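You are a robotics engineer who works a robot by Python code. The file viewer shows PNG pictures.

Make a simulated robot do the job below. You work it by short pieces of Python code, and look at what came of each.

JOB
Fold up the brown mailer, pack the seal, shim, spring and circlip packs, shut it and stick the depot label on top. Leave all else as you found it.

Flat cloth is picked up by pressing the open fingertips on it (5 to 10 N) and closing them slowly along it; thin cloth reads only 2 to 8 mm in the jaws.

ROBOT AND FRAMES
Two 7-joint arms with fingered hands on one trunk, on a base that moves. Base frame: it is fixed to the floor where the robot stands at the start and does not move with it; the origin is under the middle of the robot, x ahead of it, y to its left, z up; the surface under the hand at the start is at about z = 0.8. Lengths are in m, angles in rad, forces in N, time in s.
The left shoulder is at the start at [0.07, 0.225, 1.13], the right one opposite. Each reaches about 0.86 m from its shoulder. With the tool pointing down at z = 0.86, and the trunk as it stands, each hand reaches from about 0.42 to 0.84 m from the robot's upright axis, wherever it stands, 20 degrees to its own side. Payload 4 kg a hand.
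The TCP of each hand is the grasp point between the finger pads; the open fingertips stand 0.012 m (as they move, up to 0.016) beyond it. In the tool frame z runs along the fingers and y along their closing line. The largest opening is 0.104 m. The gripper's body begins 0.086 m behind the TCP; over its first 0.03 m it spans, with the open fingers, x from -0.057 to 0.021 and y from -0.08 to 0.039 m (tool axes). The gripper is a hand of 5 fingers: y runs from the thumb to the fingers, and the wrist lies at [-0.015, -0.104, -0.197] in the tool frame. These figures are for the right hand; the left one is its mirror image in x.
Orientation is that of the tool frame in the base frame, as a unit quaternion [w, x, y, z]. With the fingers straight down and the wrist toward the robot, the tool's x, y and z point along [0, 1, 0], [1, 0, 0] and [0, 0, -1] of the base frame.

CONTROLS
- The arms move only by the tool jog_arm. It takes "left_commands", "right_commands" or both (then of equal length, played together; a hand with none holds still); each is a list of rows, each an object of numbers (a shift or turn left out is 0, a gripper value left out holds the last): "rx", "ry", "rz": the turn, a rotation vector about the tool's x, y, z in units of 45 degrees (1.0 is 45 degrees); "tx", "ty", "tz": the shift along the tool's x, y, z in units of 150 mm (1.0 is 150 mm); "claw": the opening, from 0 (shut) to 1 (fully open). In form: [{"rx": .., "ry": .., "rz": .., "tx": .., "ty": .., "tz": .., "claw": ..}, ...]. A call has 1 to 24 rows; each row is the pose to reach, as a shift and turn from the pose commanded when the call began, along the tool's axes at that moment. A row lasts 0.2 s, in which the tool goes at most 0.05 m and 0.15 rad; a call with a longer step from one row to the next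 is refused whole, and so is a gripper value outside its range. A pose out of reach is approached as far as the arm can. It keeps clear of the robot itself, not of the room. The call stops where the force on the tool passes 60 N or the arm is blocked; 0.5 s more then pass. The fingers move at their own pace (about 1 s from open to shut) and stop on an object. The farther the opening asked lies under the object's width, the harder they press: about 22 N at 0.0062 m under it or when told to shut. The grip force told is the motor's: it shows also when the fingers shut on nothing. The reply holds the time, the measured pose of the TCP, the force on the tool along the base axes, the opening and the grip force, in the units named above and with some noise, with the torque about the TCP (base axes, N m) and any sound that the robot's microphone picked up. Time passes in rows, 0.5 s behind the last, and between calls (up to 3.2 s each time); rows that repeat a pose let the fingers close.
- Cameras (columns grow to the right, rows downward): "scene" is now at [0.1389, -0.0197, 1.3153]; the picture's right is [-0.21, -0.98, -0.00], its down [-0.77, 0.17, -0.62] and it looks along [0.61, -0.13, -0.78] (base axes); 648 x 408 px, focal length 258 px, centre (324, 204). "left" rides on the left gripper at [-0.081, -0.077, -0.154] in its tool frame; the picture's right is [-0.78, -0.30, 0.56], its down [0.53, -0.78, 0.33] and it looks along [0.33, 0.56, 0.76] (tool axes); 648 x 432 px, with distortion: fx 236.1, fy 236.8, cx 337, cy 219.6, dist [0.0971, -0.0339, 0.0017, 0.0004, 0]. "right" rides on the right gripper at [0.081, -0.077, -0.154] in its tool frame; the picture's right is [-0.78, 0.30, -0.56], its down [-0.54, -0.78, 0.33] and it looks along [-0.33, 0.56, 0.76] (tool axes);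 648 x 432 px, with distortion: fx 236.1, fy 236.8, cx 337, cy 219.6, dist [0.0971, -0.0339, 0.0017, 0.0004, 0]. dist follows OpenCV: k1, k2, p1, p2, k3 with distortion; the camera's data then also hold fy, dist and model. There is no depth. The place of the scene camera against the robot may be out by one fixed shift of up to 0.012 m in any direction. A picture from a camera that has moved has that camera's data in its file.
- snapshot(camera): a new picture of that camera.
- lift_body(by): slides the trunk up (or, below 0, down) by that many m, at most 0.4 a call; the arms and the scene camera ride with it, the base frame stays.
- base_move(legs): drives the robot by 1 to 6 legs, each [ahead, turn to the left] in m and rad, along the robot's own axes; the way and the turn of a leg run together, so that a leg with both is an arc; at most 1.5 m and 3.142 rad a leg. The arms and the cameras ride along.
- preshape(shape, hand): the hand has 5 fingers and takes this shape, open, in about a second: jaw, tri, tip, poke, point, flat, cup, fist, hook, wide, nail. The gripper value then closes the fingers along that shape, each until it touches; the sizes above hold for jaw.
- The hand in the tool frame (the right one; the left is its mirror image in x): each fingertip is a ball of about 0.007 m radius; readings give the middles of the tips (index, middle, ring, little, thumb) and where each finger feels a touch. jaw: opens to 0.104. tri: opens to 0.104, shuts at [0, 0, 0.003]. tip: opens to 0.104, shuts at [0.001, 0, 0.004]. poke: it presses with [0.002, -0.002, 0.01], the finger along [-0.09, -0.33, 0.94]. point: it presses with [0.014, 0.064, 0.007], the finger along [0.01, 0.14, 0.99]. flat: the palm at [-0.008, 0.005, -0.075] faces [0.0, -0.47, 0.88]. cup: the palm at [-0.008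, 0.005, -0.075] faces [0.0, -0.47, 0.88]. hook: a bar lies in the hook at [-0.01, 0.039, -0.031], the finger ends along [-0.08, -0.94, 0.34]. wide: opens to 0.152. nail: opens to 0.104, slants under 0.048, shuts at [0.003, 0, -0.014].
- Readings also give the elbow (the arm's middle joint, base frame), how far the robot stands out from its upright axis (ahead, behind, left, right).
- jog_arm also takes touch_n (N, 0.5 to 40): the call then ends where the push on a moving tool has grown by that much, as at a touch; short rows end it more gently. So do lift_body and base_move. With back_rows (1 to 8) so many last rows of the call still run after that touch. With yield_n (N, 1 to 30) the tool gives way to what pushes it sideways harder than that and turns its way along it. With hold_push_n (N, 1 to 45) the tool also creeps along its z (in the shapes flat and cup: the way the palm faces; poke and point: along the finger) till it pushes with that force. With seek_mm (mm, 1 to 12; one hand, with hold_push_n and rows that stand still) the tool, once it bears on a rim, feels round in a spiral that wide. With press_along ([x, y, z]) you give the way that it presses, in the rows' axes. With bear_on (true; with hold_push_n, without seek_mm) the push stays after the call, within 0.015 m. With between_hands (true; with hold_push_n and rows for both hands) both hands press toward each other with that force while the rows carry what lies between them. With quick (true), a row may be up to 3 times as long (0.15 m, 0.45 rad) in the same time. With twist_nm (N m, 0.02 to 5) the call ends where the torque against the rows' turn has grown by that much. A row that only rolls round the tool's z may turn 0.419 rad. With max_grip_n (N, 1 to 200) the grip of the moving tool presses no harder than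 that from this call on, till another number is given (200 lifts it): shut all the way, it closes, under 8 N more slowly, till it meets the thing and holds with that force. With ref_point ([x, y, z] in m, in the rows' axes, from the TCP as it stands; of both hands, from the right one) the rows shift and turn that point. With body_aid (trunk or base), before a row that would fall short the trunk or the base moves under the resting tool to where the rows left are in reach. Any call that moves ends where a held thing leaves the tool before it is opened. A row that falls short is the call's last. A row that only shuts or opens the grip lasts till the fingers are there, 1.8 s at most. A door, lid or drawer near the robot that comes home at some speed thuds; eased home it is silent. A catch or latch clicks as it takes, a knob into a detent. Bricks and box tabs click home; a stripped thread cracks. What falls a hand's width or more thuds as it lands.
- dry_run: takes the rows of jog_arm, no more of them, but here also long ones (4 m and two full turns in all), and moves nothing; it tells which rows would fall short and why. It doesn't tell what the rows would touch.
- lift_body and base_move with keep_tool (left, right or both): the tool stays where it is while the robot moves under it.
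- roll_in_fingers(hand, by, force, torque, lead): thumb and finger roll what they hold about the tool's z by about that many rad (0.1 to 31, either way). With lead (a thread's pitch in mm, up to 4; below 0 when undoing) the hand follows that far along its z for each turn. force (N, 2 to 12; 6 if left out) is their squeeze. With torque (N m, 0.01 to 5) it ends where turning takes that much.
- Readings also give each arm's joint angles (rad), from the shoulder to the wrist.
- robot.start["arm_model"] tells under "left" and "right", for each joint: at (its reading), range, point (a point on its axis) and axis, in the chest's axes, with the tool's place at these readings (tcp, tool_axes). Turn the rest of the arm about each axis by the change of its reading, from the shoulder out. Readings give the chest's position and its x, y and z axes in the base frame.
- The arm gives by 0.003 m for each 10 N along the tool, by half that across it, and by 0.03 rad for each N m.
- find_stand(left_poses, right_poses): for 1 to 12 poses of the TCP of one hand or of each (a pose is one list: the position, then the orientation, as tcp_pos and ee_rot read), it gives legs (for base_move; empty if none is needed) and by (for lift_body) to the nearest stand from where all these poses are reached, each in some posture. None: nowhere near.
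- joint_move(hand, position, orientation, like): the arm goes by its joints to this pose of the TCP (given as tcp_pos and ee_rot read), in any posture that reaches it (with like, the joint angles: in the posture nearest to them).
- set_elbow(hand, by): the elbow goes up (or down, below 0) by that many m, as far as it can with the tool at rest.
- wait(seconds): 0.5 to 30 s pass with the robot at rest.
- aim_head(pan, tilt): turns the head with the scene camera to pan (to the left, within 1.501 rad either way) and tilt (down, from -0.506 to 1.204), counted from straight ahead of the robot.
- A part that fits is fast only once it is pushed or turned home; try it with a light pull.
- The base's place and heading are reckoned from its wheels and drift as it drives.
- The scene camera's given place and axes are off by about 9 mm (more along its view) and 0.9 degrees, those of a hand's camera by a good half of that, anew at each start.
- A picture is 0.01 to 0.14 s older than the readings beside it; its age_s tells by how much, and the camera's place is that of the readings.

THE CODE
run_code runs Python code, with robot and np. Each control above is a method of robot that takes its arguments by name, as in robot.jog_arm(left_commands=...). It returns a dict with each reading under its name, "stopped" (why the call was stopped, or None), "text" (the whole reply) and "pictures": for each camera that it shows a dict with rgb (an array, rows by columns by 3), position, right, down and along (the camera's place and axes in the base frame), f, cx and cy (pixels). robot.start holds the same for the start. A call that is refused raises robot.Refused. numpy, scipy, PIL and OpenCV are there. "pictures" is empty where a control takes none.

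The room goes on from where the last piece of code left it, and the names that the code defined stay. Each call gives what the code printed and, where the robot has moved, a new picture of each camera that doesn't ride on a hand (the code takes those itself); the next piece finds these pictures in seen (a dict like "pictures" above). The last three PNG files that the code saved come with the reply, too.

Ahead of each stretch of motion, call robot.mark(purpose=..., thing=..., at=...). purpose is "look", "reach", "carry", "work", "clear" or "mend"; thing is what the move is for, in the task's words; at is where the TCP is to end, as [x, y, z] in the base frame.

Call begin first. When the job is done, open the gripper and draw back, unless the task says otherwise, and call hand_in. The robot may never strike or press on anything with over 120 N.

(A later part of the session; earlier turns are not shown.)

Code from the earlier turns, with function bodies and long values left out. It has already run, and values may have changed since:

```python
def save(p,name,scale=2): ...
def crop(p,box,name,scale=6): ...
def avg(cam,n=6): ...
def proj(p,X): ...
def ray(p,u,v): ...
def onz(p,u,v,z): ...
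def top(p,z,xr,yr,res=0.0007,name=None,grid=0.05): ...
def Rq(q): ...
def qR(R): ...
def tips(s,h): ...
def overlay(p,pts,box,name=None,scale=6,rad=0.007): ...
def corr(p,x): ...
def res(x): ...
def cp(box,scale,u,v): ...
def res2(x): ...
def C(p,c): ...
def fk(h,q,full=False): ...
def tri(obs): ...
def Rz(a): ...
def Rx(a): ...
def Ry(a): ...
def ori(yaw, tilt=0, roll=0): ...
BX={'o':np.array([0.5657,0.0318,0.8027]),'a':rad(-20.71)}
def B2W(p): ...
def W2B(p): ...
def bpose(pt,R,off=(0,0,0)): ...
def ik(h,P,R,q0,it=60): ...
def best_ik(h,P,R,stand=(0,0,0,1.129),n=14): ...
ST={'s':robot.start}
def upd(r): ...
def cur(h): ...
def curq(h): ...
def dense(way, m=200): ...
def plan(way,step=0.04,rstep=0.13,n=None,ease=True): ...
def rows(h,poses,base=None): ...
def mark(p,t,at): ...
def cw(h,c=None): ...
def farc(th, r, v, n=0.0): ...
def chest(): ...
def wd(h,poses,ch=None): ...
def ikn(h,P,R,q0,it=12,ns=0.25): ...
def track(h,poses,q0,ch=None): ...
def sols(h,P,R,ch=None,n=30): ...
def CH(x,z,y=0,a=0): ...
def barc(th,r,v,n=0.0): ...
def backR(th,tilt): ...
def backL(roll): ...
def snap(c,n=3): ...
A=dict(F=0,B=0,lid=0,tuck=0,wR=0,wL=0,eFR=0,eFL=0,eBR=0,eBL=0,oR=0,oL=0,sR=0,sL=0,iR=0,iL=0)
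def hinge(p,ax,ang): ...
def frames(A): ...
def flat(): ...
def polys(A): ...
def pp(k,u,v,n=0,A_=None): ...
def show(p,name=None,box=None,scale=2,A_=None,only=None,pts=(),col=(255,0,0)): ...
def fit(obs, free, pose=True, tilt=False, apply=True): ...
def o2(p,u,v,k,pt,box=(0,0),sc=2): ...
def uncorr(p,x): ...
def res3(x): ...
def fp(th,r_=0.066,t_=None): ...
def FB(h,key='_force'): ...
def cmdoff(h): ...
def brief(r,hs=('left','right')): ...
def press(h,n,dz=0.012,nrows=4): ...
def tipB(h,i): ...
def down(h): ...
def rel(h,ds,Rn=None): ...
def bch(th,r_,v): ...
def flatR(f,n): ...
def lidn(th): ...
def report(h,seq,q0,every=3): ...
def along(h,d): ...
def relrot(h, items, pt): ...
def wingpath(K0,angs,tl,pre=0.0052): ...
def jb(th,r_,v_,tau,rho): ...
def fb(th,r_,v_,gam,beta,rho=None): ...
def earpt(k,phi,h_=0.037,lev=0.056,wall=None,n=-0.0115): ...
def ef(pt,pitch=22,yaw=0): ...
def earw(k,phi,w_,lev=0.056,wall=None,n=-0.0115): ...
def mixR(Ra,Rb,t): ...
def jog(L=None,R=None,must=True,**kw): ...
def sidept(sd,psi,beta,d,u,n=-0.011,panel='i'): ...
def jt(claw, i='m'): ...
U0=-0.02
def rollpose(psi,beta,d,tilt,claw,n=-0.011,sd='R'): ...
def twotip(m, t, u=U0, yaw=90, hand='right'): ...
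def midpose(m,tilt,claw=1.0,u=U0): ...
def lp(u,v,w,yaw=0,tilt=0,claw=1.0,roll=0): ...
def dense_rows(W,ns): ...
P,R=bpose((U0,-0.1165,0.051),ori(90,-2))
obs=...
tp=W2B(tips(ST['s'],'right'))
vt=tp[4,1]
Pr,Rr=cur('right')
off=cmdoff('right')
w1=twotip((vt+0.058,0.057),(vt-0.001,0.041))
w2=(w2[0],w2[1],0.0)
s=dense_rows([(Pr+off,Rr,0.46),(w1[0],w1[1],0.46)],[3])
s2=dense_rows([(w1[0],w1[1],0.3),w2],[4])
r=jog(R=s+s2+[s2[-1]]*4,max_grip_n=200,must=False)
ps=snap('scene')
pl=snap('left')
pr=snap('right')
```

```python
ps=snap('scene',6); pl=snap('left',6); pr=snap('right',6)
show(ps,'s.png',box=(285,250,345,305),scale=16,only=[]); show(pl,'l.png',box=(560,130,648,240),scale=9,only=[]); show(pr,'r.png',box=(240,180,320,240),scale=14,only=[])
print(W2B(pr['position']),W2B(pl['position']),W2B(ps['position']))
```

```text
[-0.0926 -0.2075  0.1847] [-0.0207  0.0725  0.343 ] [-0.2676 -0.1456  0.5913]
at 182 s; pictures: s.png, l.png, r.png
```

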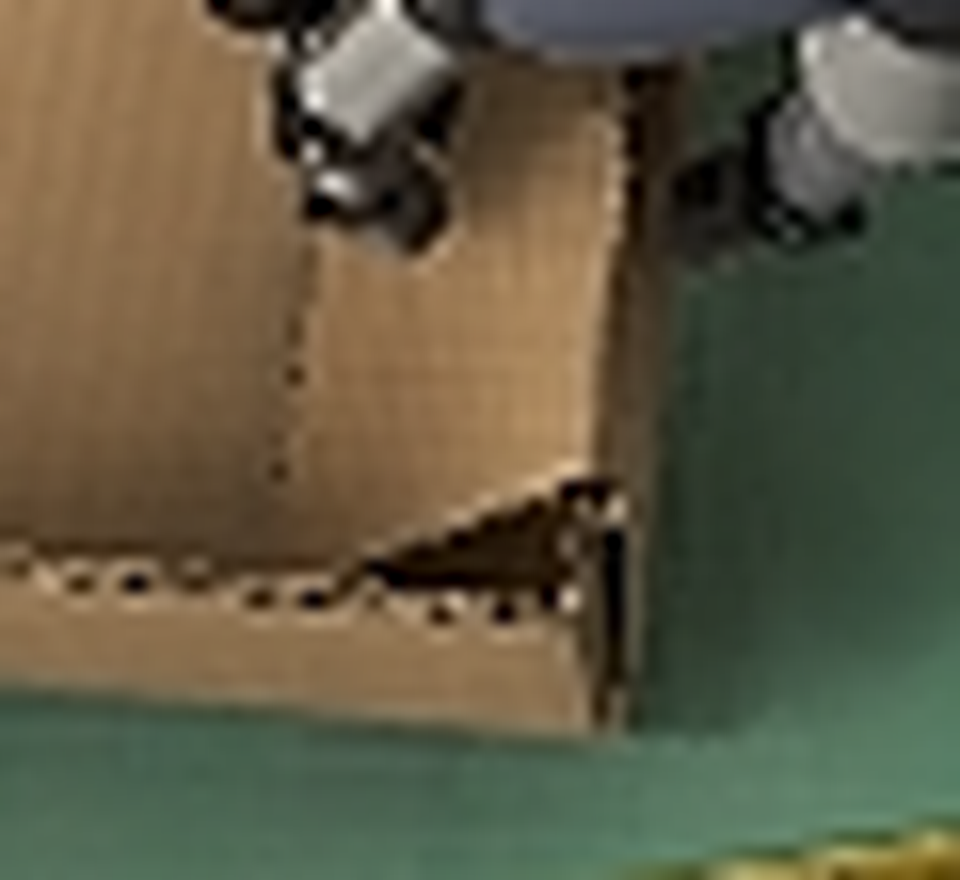

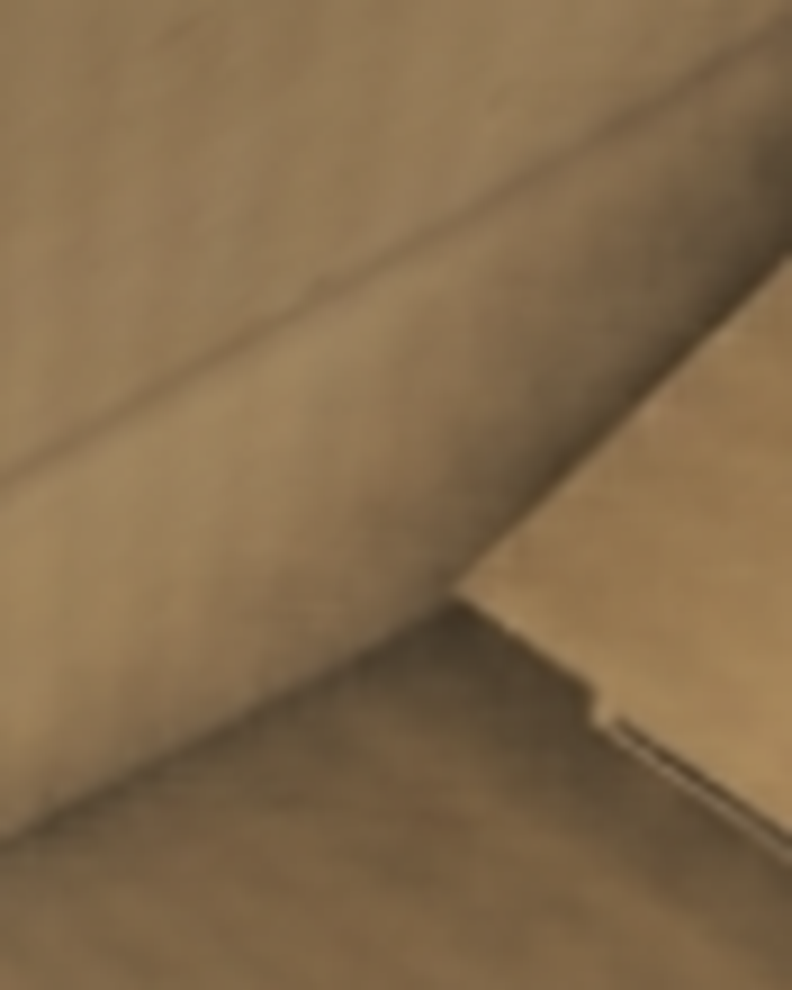

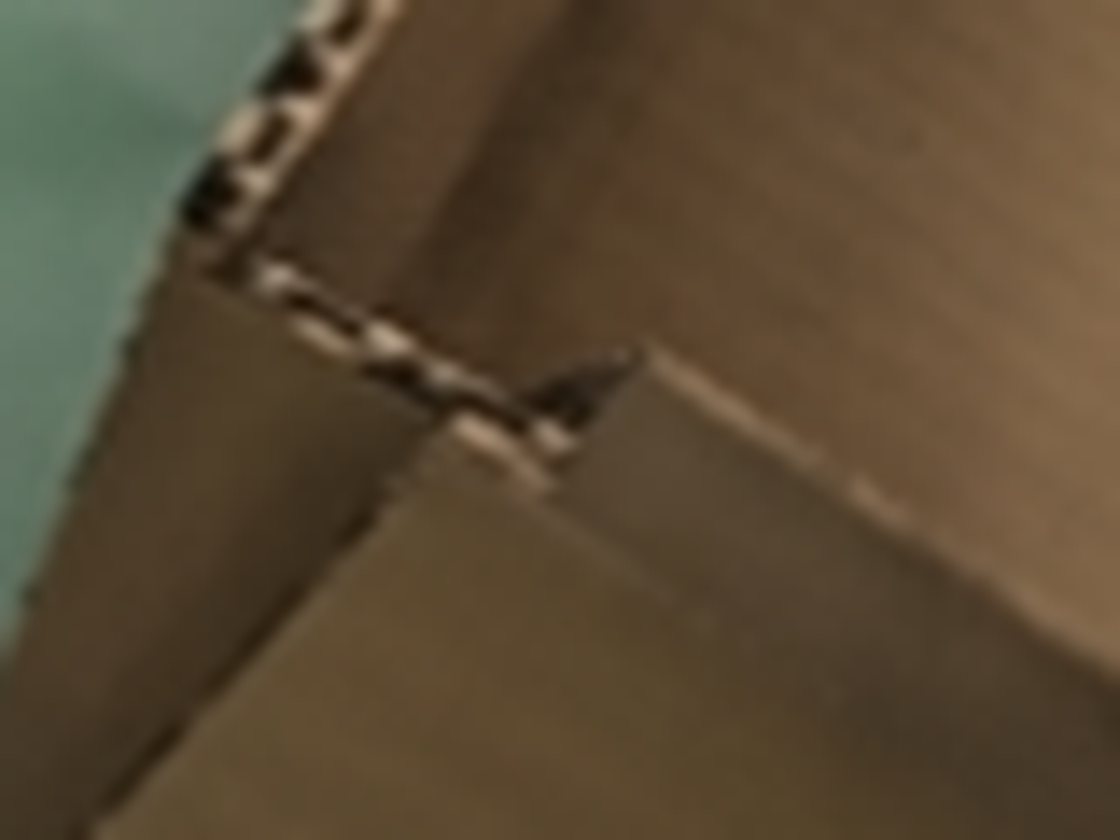

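```python
Pr,Rr=cur('right'); print(W2B(Pr))
w1=(*bpose((-0.0205,-0.1150,0.044),ori(90,-1)),0.0); w2=(*bpose((-0.0205,-0.118,0.038),ori(90,-10)),0.0)
s=dense_rows([(Pr,Rr,0.0),w1,w2],[4,4])
print(jog(R=s,dry=True)['text'][:200])
mark('work','mailer right inner wall',w2[0])
r=jog(R=s+[s[-1]]*2,must=False)
print(ST['s']['right_grasp_force'],ST['s']['right_torque'])
print(W2B(tips(ST['s'],'right')).round(4),FB('left'))
ps=snap('scene'); pl=snap('left'); pr=snap('right')
show(ps,'s.png',box=(220,180,380,310),scale=8,only=[]); show(pl,'l.png',scale=2); show(pr,'r.png',box=(200,150,400,330),scale=5,only=[])
```

```text
[-0.0207 -0.1126  0.0499]
8 rows: every row is in reach
every row is in reach
right fingertips at the last pose, as now bent (base frame): [[0.497, -0.048, 0.833], [0.512, -0.053, 0.834], [0.527, -0.058, 0.837], [0.543, -0.061, 0.849], [0.489, -0.09, 0.843
t 184.6 stopped: 
  right W [ 0.4965 -0.0672  0.8559] B [-0.0197 -0.1117  0.0526] FB [-0.2  7.9 25. ] w 0.0295 q [ 0.23  0.35 -0.54  2.14  0.73 -1.63 -0.45] elb [ 0.28 -0.33  0.92]
  * left_mean force [0.14, -0.39, -0.11]
  * left_touch [[-0.0047, 0.0147, 0.0045], None, None, None, None]
  * right_mean force [1.62, 6.42, 24.14]
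  * right_touch [[0.0091, 0.0227, 0.0086], [-0.0106, 0.0229, 0.0095], [-0.0297, 0.0198, 0.0069], None, [-0.0005, -0.0142, 0.0028]]
22.1 [1.14, -0.44, 0.07]
[[-0.0261 -0.0892  0.047 ]
 [-0.0091 -0.0866  0.0476]
 [ 0.0067 -0.0895  0.0505]
 [ 0.0241 -0.0868  0.0626]
 [-0.0197 -0.131   0.0518]] [ 1.2881 -0.4367 -1.3   ]
at 185 s; pictures: scene, s.png, l.png, r.png
```

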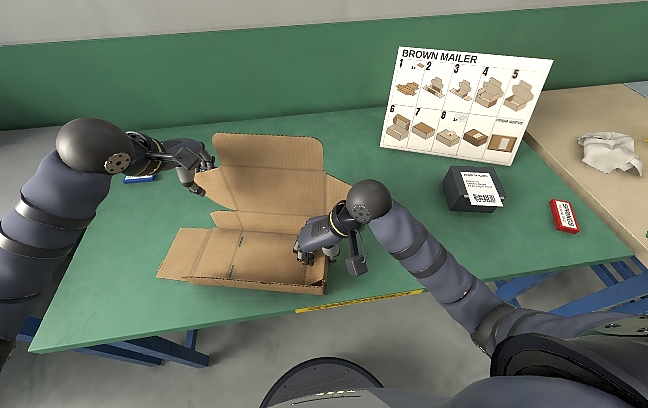

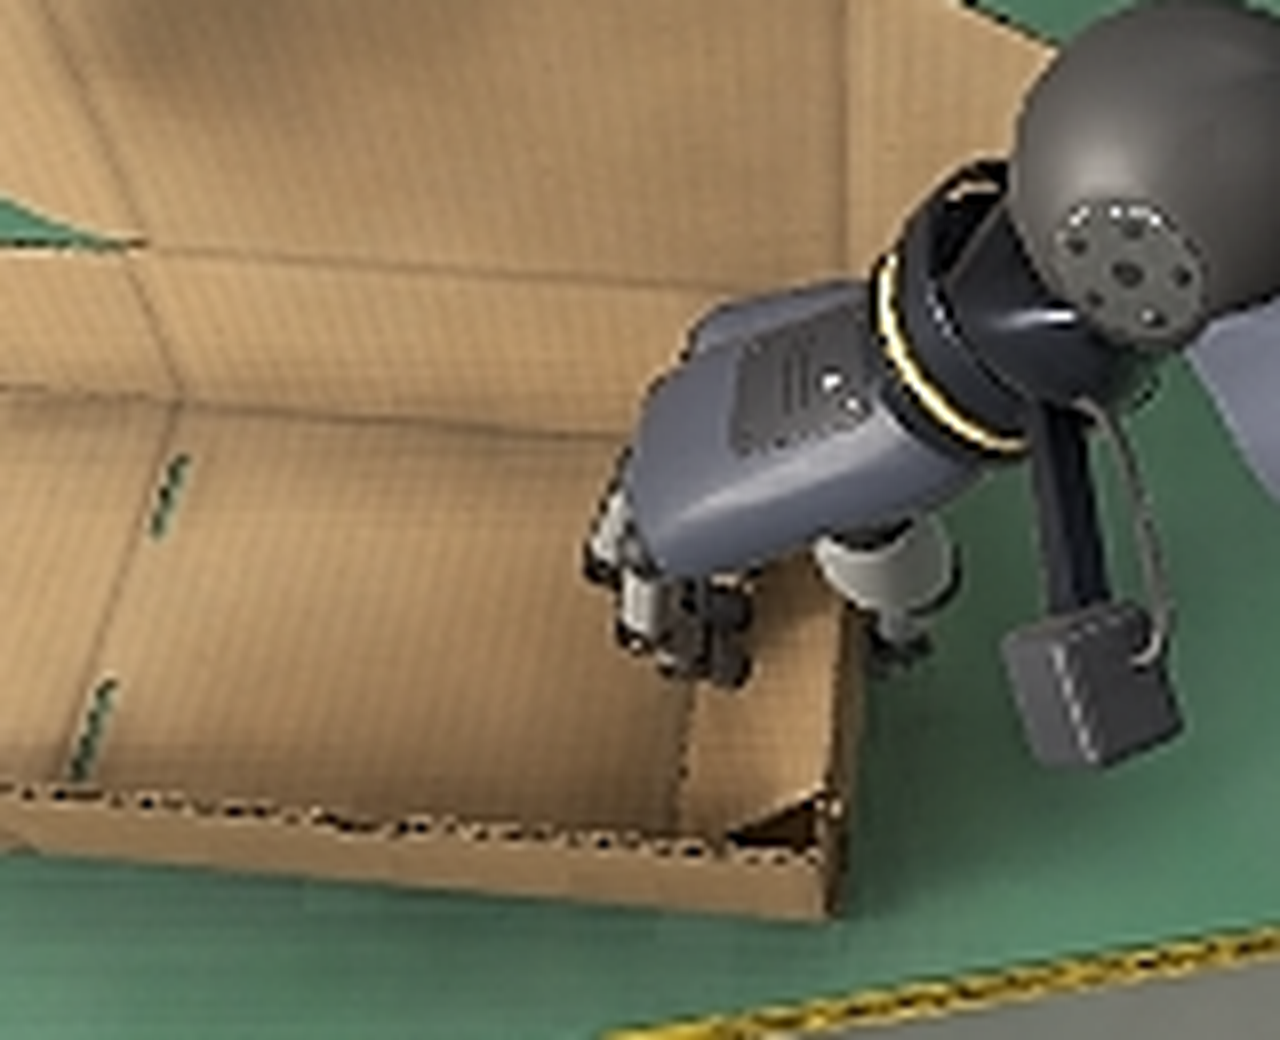

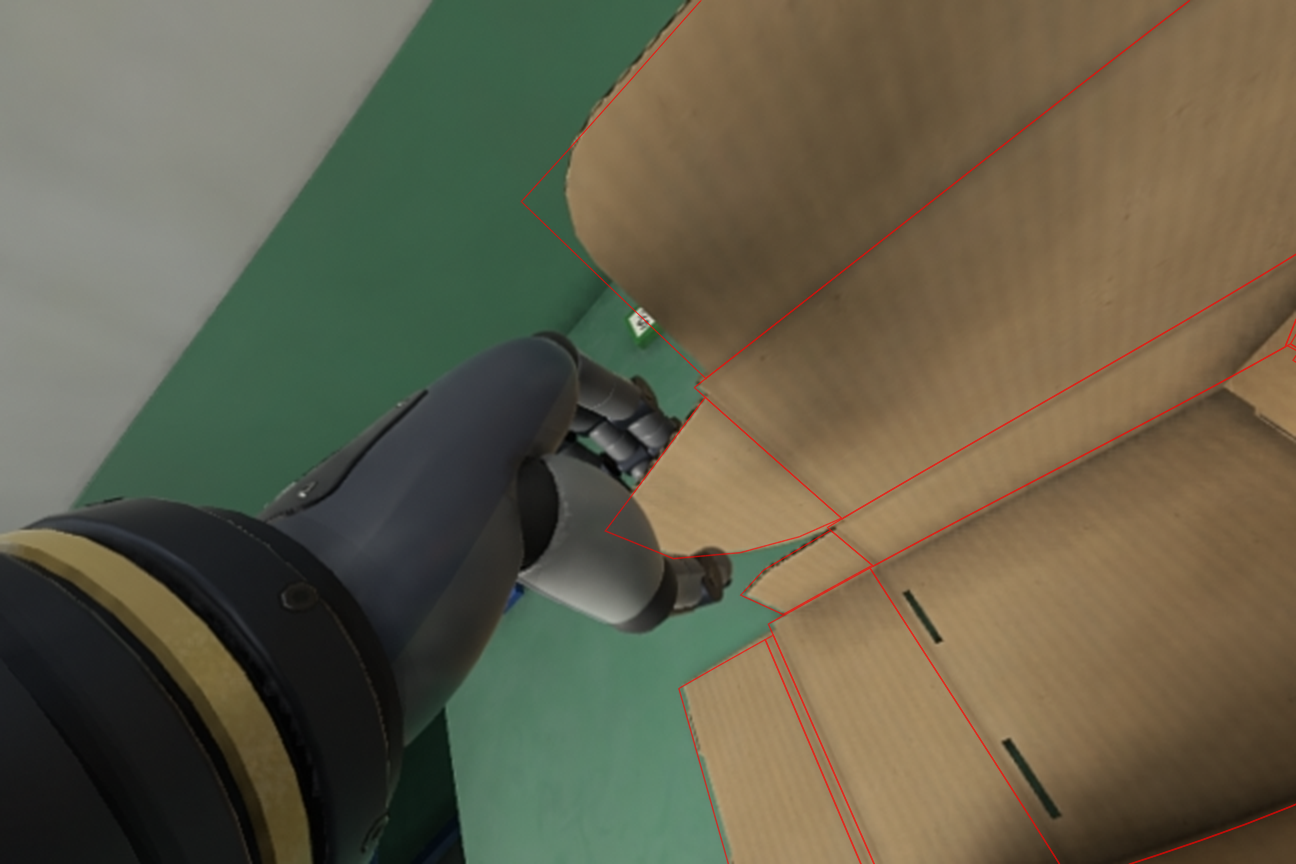

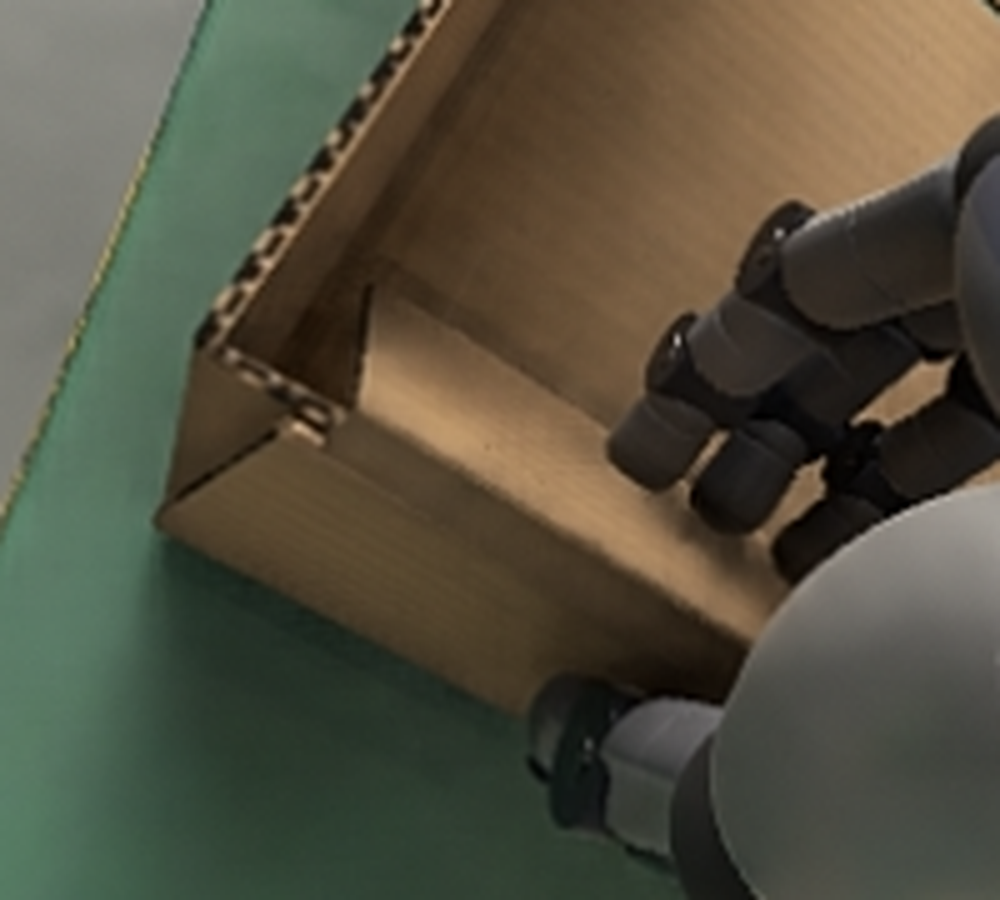

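```python
obs=[o2(pl,906,592,'base',(0.056,0.1117)),o2(pl,939,642,'base',(0.025,0.1117)),o2(pl,1006,740,'base',(-0.025,0.1117)),o2(pl,1057,817,'base',(-0.056,0.1117)),
 o2(pr,158,522,'base',(-0.08,-0.12),(200,150),5),o2(pr,203,335,'F',(-0.159,-0.1155,-0.0015),(200,150),5),o2(pl,835,529,'B',(0.154,0.1155)),o2(ps,826,918,'base',(-0.081,-0.118),(220,180),8),o2(ps,818,858,'F',(-0.159,-0.1155),(220,180),8)]
x=fit(obs,['B','F'])
Pl,Rl=cur('left'); Pr,Rr=cur('right'); off=cmdoff('right'); print(off@Rz(BX['a']))
eu=Rz(BX['a'])@[1,0,0]; ev=Rz(BX['a'])@[0,1,0]; ew=np.array([0,0,1.])
n=6
Lr=[(Pl-eu*0.02*min(1,(i+1)/3),Rl,None) for i in range(n)]
Rw=[(Pr+off+ev*0.013*min(1,max(0,(i-1)/3)),Rr,None) for i in range(n)]
mark('work','mailer back wall and right side',Lr[-1][0])
r=jog(L=Lr+[Lr[-1]],R=Rw+[Rw[-1]],must=False)
print(ST['s']['right_grasp_force'],ST['s']['right_torque'],FB('right','_mean force'),FB('left','_mean force'))
print(W2B(tips(ST['s'],'right')).round(4))
A.update(B=90,oR=90,sR=48,iR=108)
ps=snap('scene'); pl=snap('left'); pr=snap('right')
show(ps,'s.png',box=(220,180,380,310),scale=8); show(pl,'l.png',scale=2); show(pr,'r.png',box=(200,150,400,330),scale=5,only=[])
```

```text
shift [-0.0003 -0.0039  0.    ] yaw,pitch,roll [ 0.8  0.  -0. ] {'B': np.float64(86.3), 'F': np.float64(80.9)} res [-1.2  0.4 -0.6  0.2 -0.2  0.4 -0.1 -0.5 -0.5  0.2 -0.1  0.2  0.1 -0.1  1.1  0.5  0.1 -0.2]
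[-0.0003 -0.0073 -0.0154]
t 187.2 stopped: 
  left W [0.6407 0.1525 0.9947] B [0.0537 0.1441 0.1914] FB [ 0.8 -0.5  1. ] w 0.0277 q [ 0.71  0.68 -0.62  2.12  0.72 -1.51  0.53] elb [0.37 0.42 1.03]
  right W [ 0.4991 -0.0615  0.8533] B [-0.0212 -0.1013  0.05  ] FB [-0.6 -7.  25. ] w 0.0286 q [ 0.25  0.33 -0.56  2.12  0.7  -1.66 -0.42] elb [ 0.29 -0.32  0.92]
  * left_mean force [0.96, -0.34, 0.38]
  * left_touch [[-0.0072, 0.0143, 0.0042], None, None, None, None]
  * right_mean force [-2.54, -6.72, 25.36]
  * right_touch [[0.0086, 0.0192, 0.0087], [-0.014, 0.0171, 0.0087], [-0.0301, 0.0171, 0.0056], None, [0.0001, -0.0188, 0.0027]]
22.1 [0.76, -0.25, 0.02] [-0.5241 -7.1649 25.36  ] [ 1.0171 -0.053   0.38  ]
[[-0.0265 -0.0814  0.0453]
 [-0.0098 -0.0808  0.0462]
 [ 0.0063 -0.0829  0.0474]
 [ 0.0232 -0.077   0.0591]
 [-0.0213 -0.1248  0.0501]]
at 187 s; pictures: scene, s.png, l.png, r.png
```

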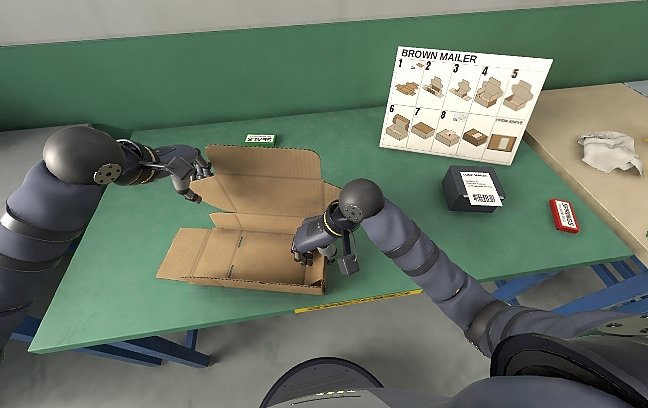

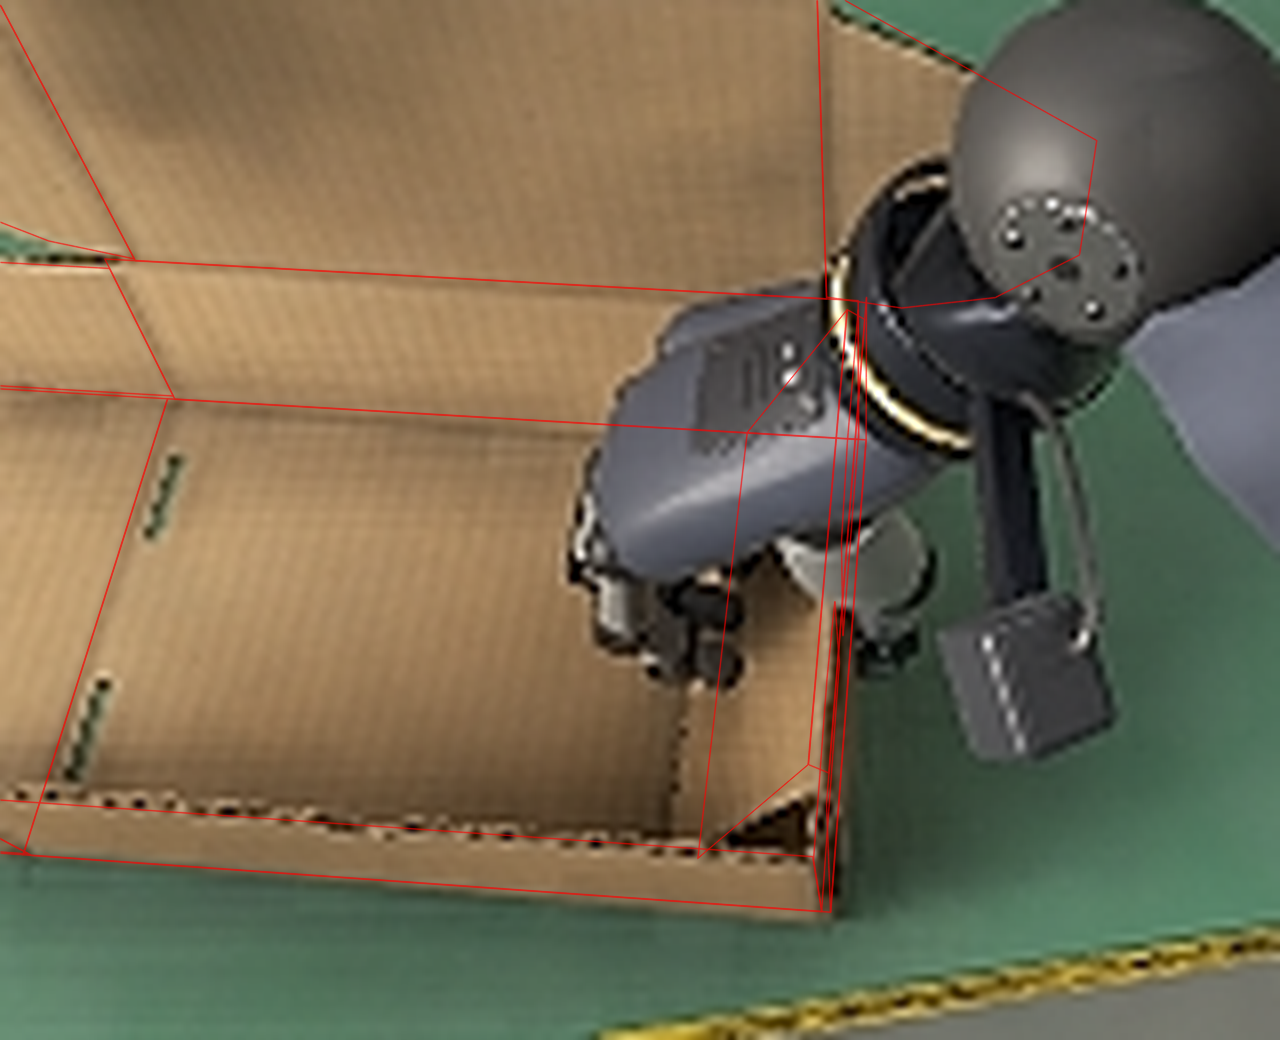

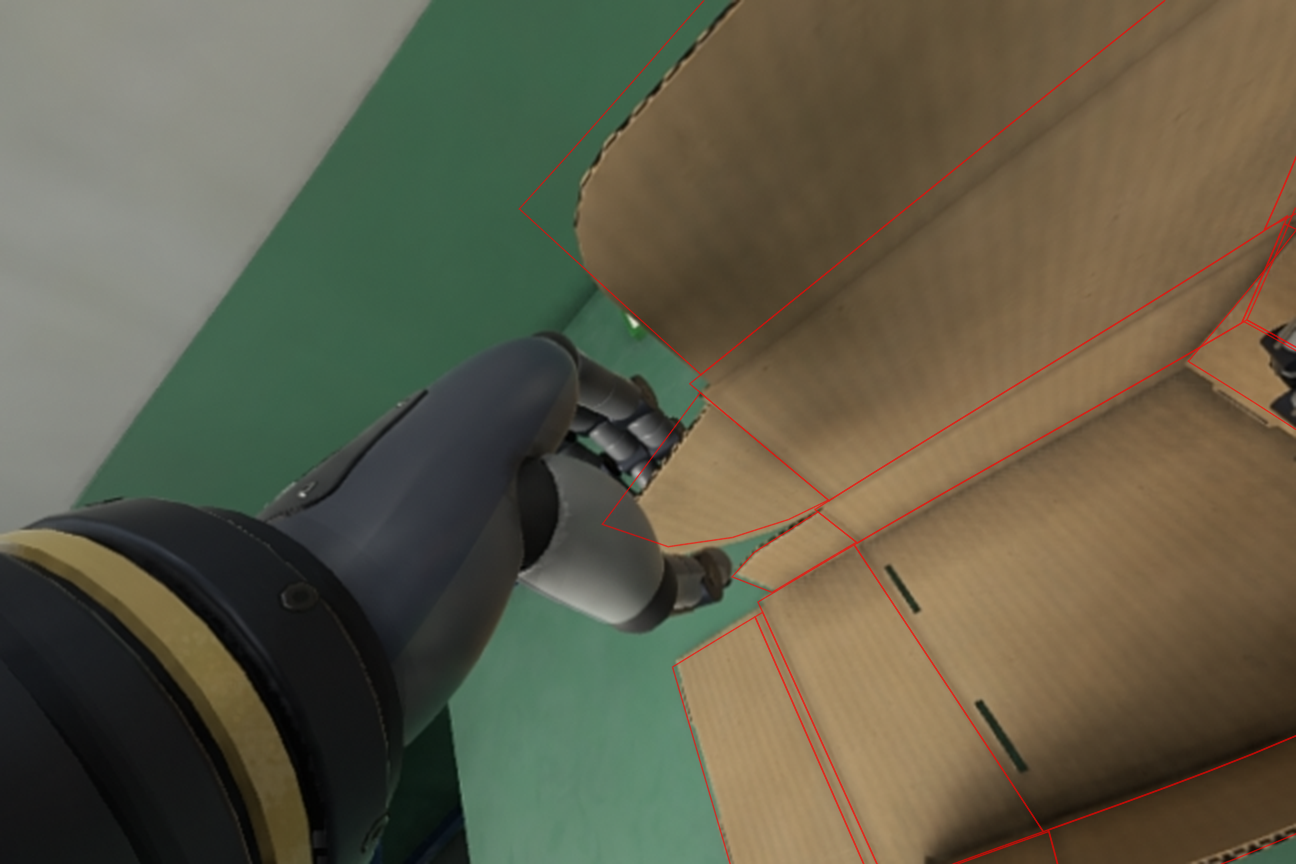

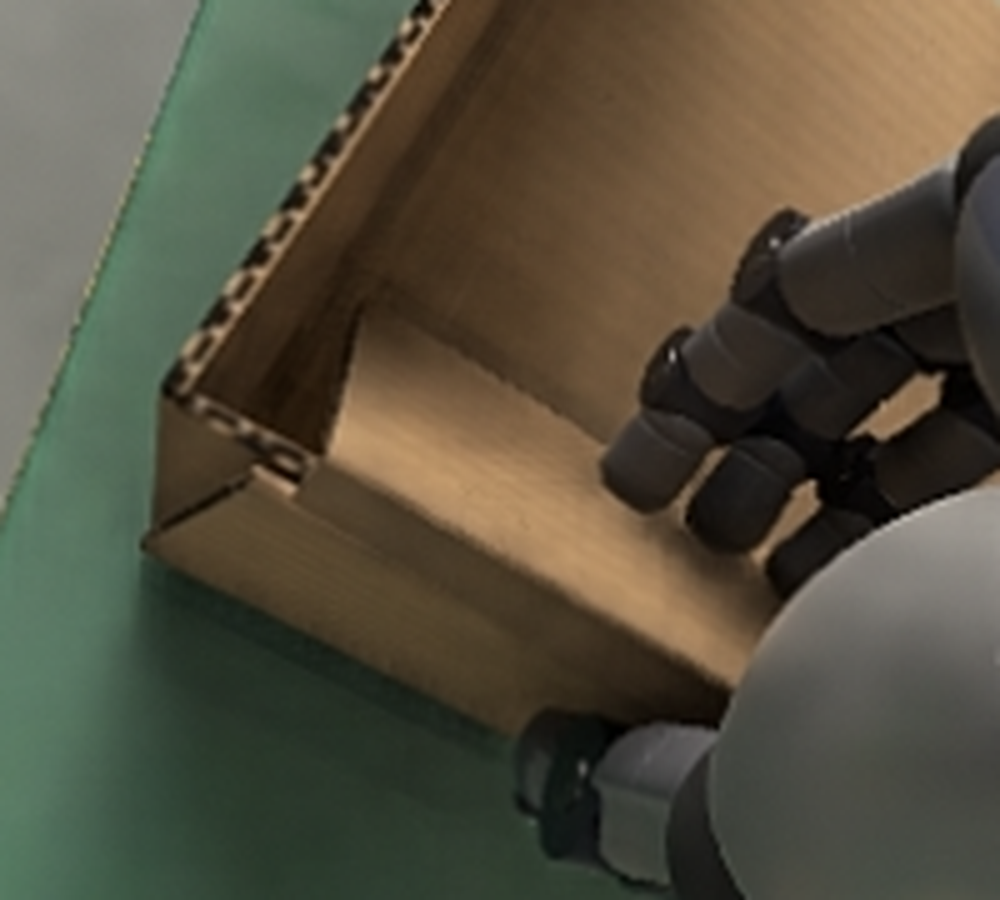

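```python
b=W2B(cur('left')[0])
a4=[cw('left',0.28),lp(b[0]+0.006,b[1],0.232,0,4,0.4),lp(0.0,0.125,0.225,-8,3,0.55),lp(-0.06,0.07,0.15,-24,0,0.7),lp(-0.082,0.045,0.10,-30,0,0.7),lp(-0.08,0.04,0.069,-30,0,0.7)]
S4=plan(a4,step=0.035)
T=report('left',S4,ST['s']['left_joint angles'],every=3)
mark('reach','mailer front wall',a4[-1][0])
r=jog(L=S4)
print(FB('right'),W2B(tips(ST['s'],'left')).round(4))
ps=snap('scene'); pl=snap('left'); pr=snap('right')
show(ps,'s.png',box=(150,60,470,320),scale=4); show(pl,'l.png',scale=2); show(pr,'r.png',scale=2)
```

```text
0 [ 0.78  0.69 -0.65  2.11  0.75 -1.54  0.57] err 0.000 m 0.40 [0.39 0.43 1.05] 0.35
3 [ 0.82  0.87 -0.72  2.34  0.92 -1.5   0.66] err 0.000 m 0.17 [0.36 0.47 1.08] 0.29
6 [ 0.7   0.91 -0.93  2.43  0.82 -1.32  0.57] err 0.000 m 0.09 [0.34 0.47 1.06] 0.26
9 [ 0.56  0.88 -1.09  2.36  0.6  -1.14  0.51] err 0.000 m 0.15 [0.32 0.47 1.04] 0.28
t 189.7 stopped: 
  left W [0.4851 0.0898 0.8721] B [-0.0776  0.0398  0.0688] FB [-0.9 -0.2 -0.2] w 0.0753 q [ 0.32  0.76 -0.82  2.36  0.59 -1.26  0.32] elb [0.28 0.44 0.99]
  * right_touch [[0.0097, 0.0189, 0.0089], [-0.0129, 0.0185, 0.0093], [-0.0299, 0.0173, 0.0058], None, [0.0002, -0.0186, 0.003]]
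[-0.662  -6.5591 23.7   ] [[-0.0442  0.0129  0.0647]
 [-0.0354  0.028   0.0646]
 [-0.0257  0.0419  0.0678]
 [-0.0186  0.0547  0.0819]
 [-0.1152  0.0617  0.0659]]
at 190 s; pictures: scene, s.png, l.png, r.png
```

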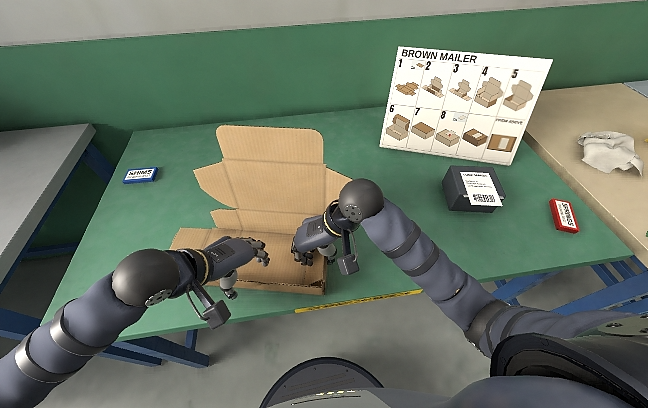

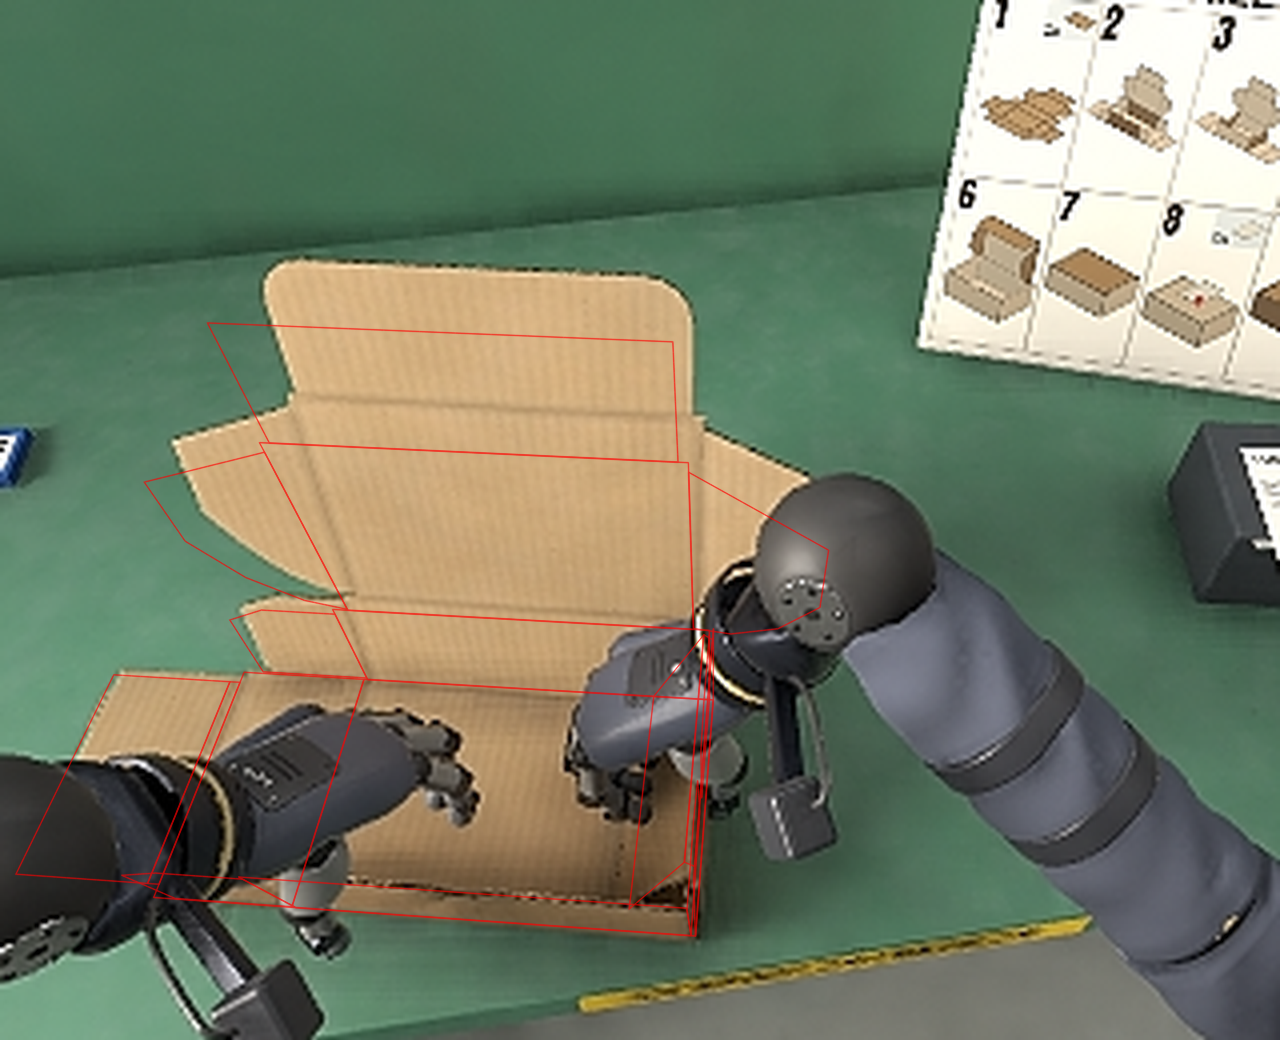

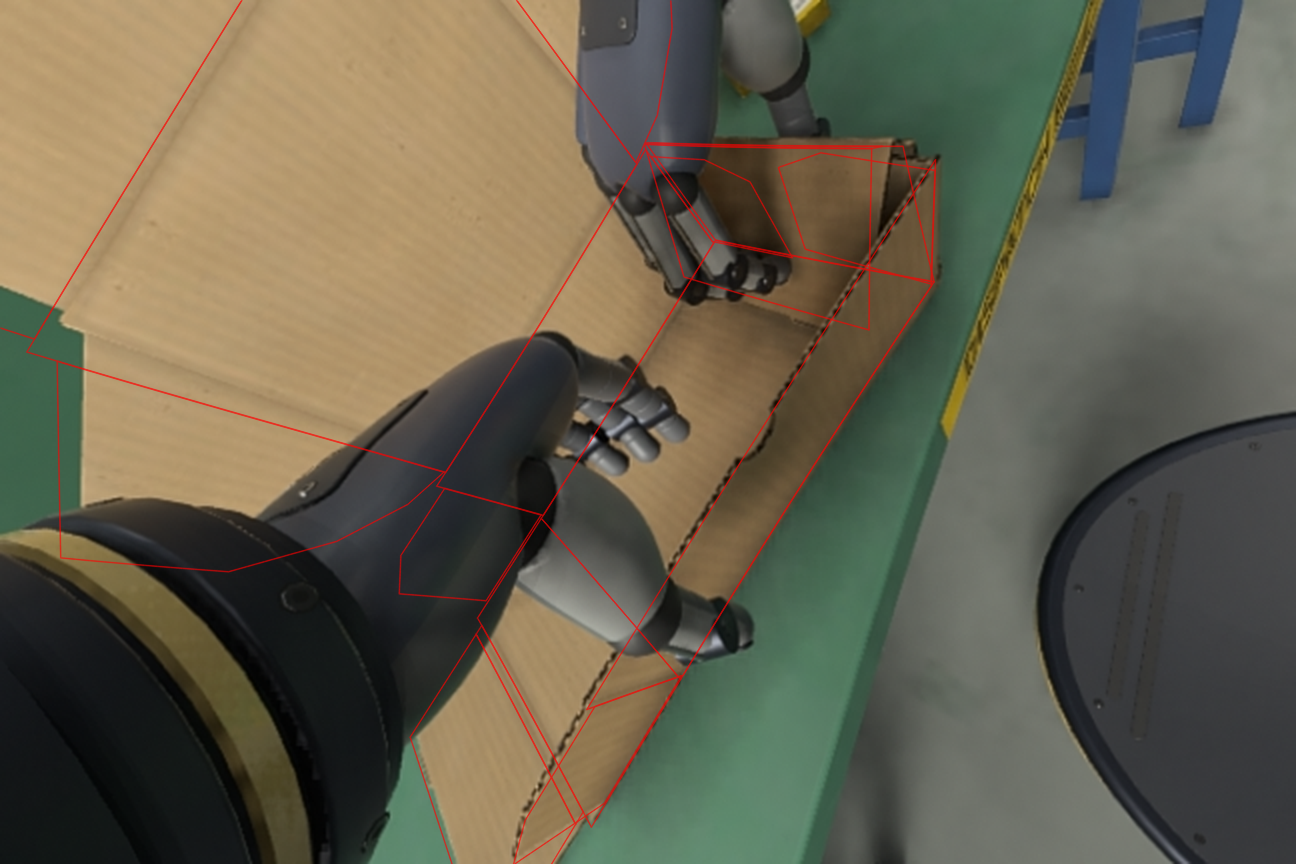

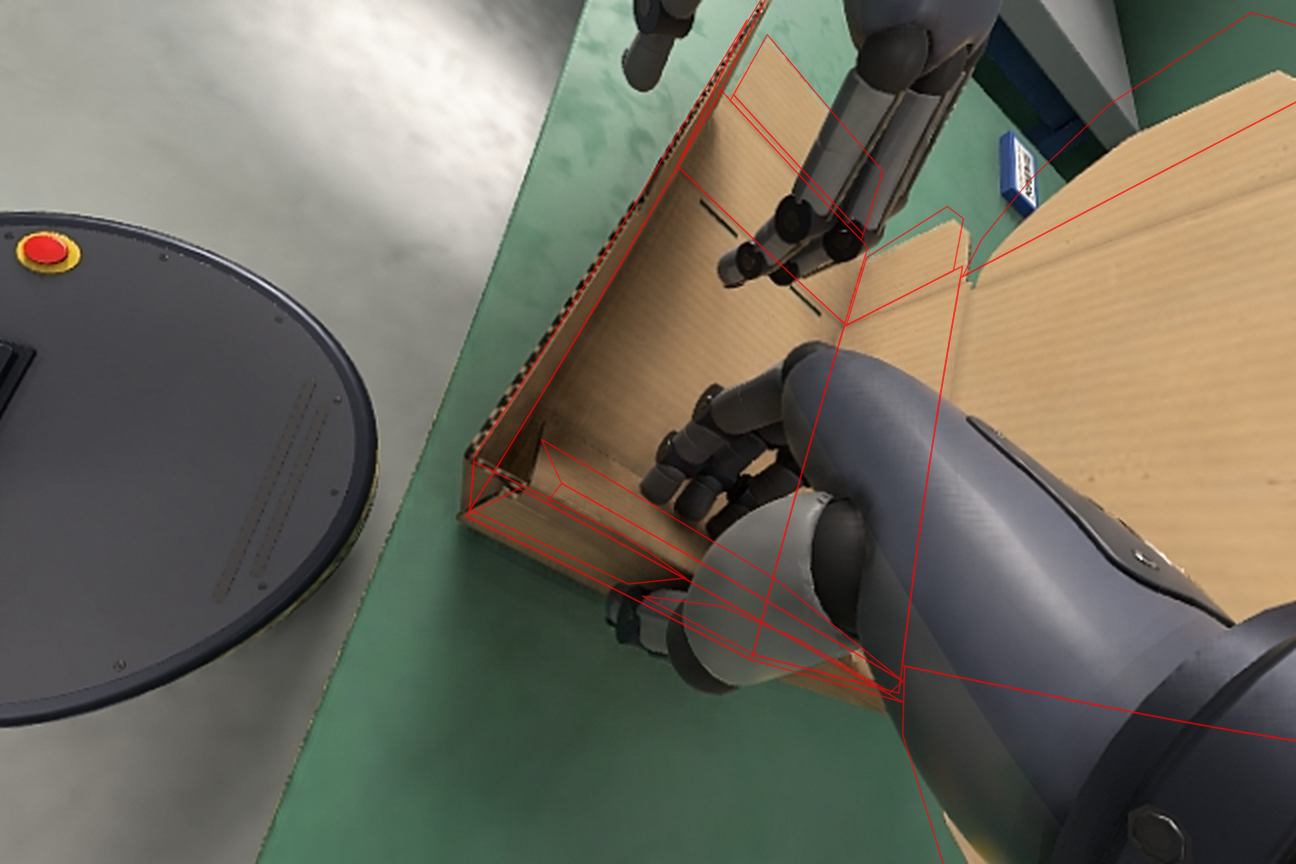

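```python
pl=snap('left',8); pr=snap('right',8)
print(W2B(pl['position']),W2B(pr['position']))
show(pl,'l.png',box=(425,55,485,115),scale=16,only=[]); show(pr,'r.png',box=(222,205,292,275),scale=14,only=[])
x=fit([o2(ps,297,396,'lid',(0.309,0.106),(150,60),4),o2(ps,703,417,'lid',(0.309,-0.106),(150,60),4),o2(pr,972,286,'B',(0.154,0.1155)),o2(ps,340,595,'B',(0.154,0.1155),(150,60),4)],['B','lid'],pose=False)
```

```text
[-0.1852  0.0146  0.229 ] [-0.096  -0.1465  0.2069]
shift [ 0. -0.  0.] yaw,pitch,roll [-0. -0.  0.] {'B': np.float64(78.8), 'lid': np.float64(5.9)} res [-3.5 -0.  -2.4 -0.7 -3.4  0.7  0.5  0.2]
at 190 s; pictures: l.png, r.png
```

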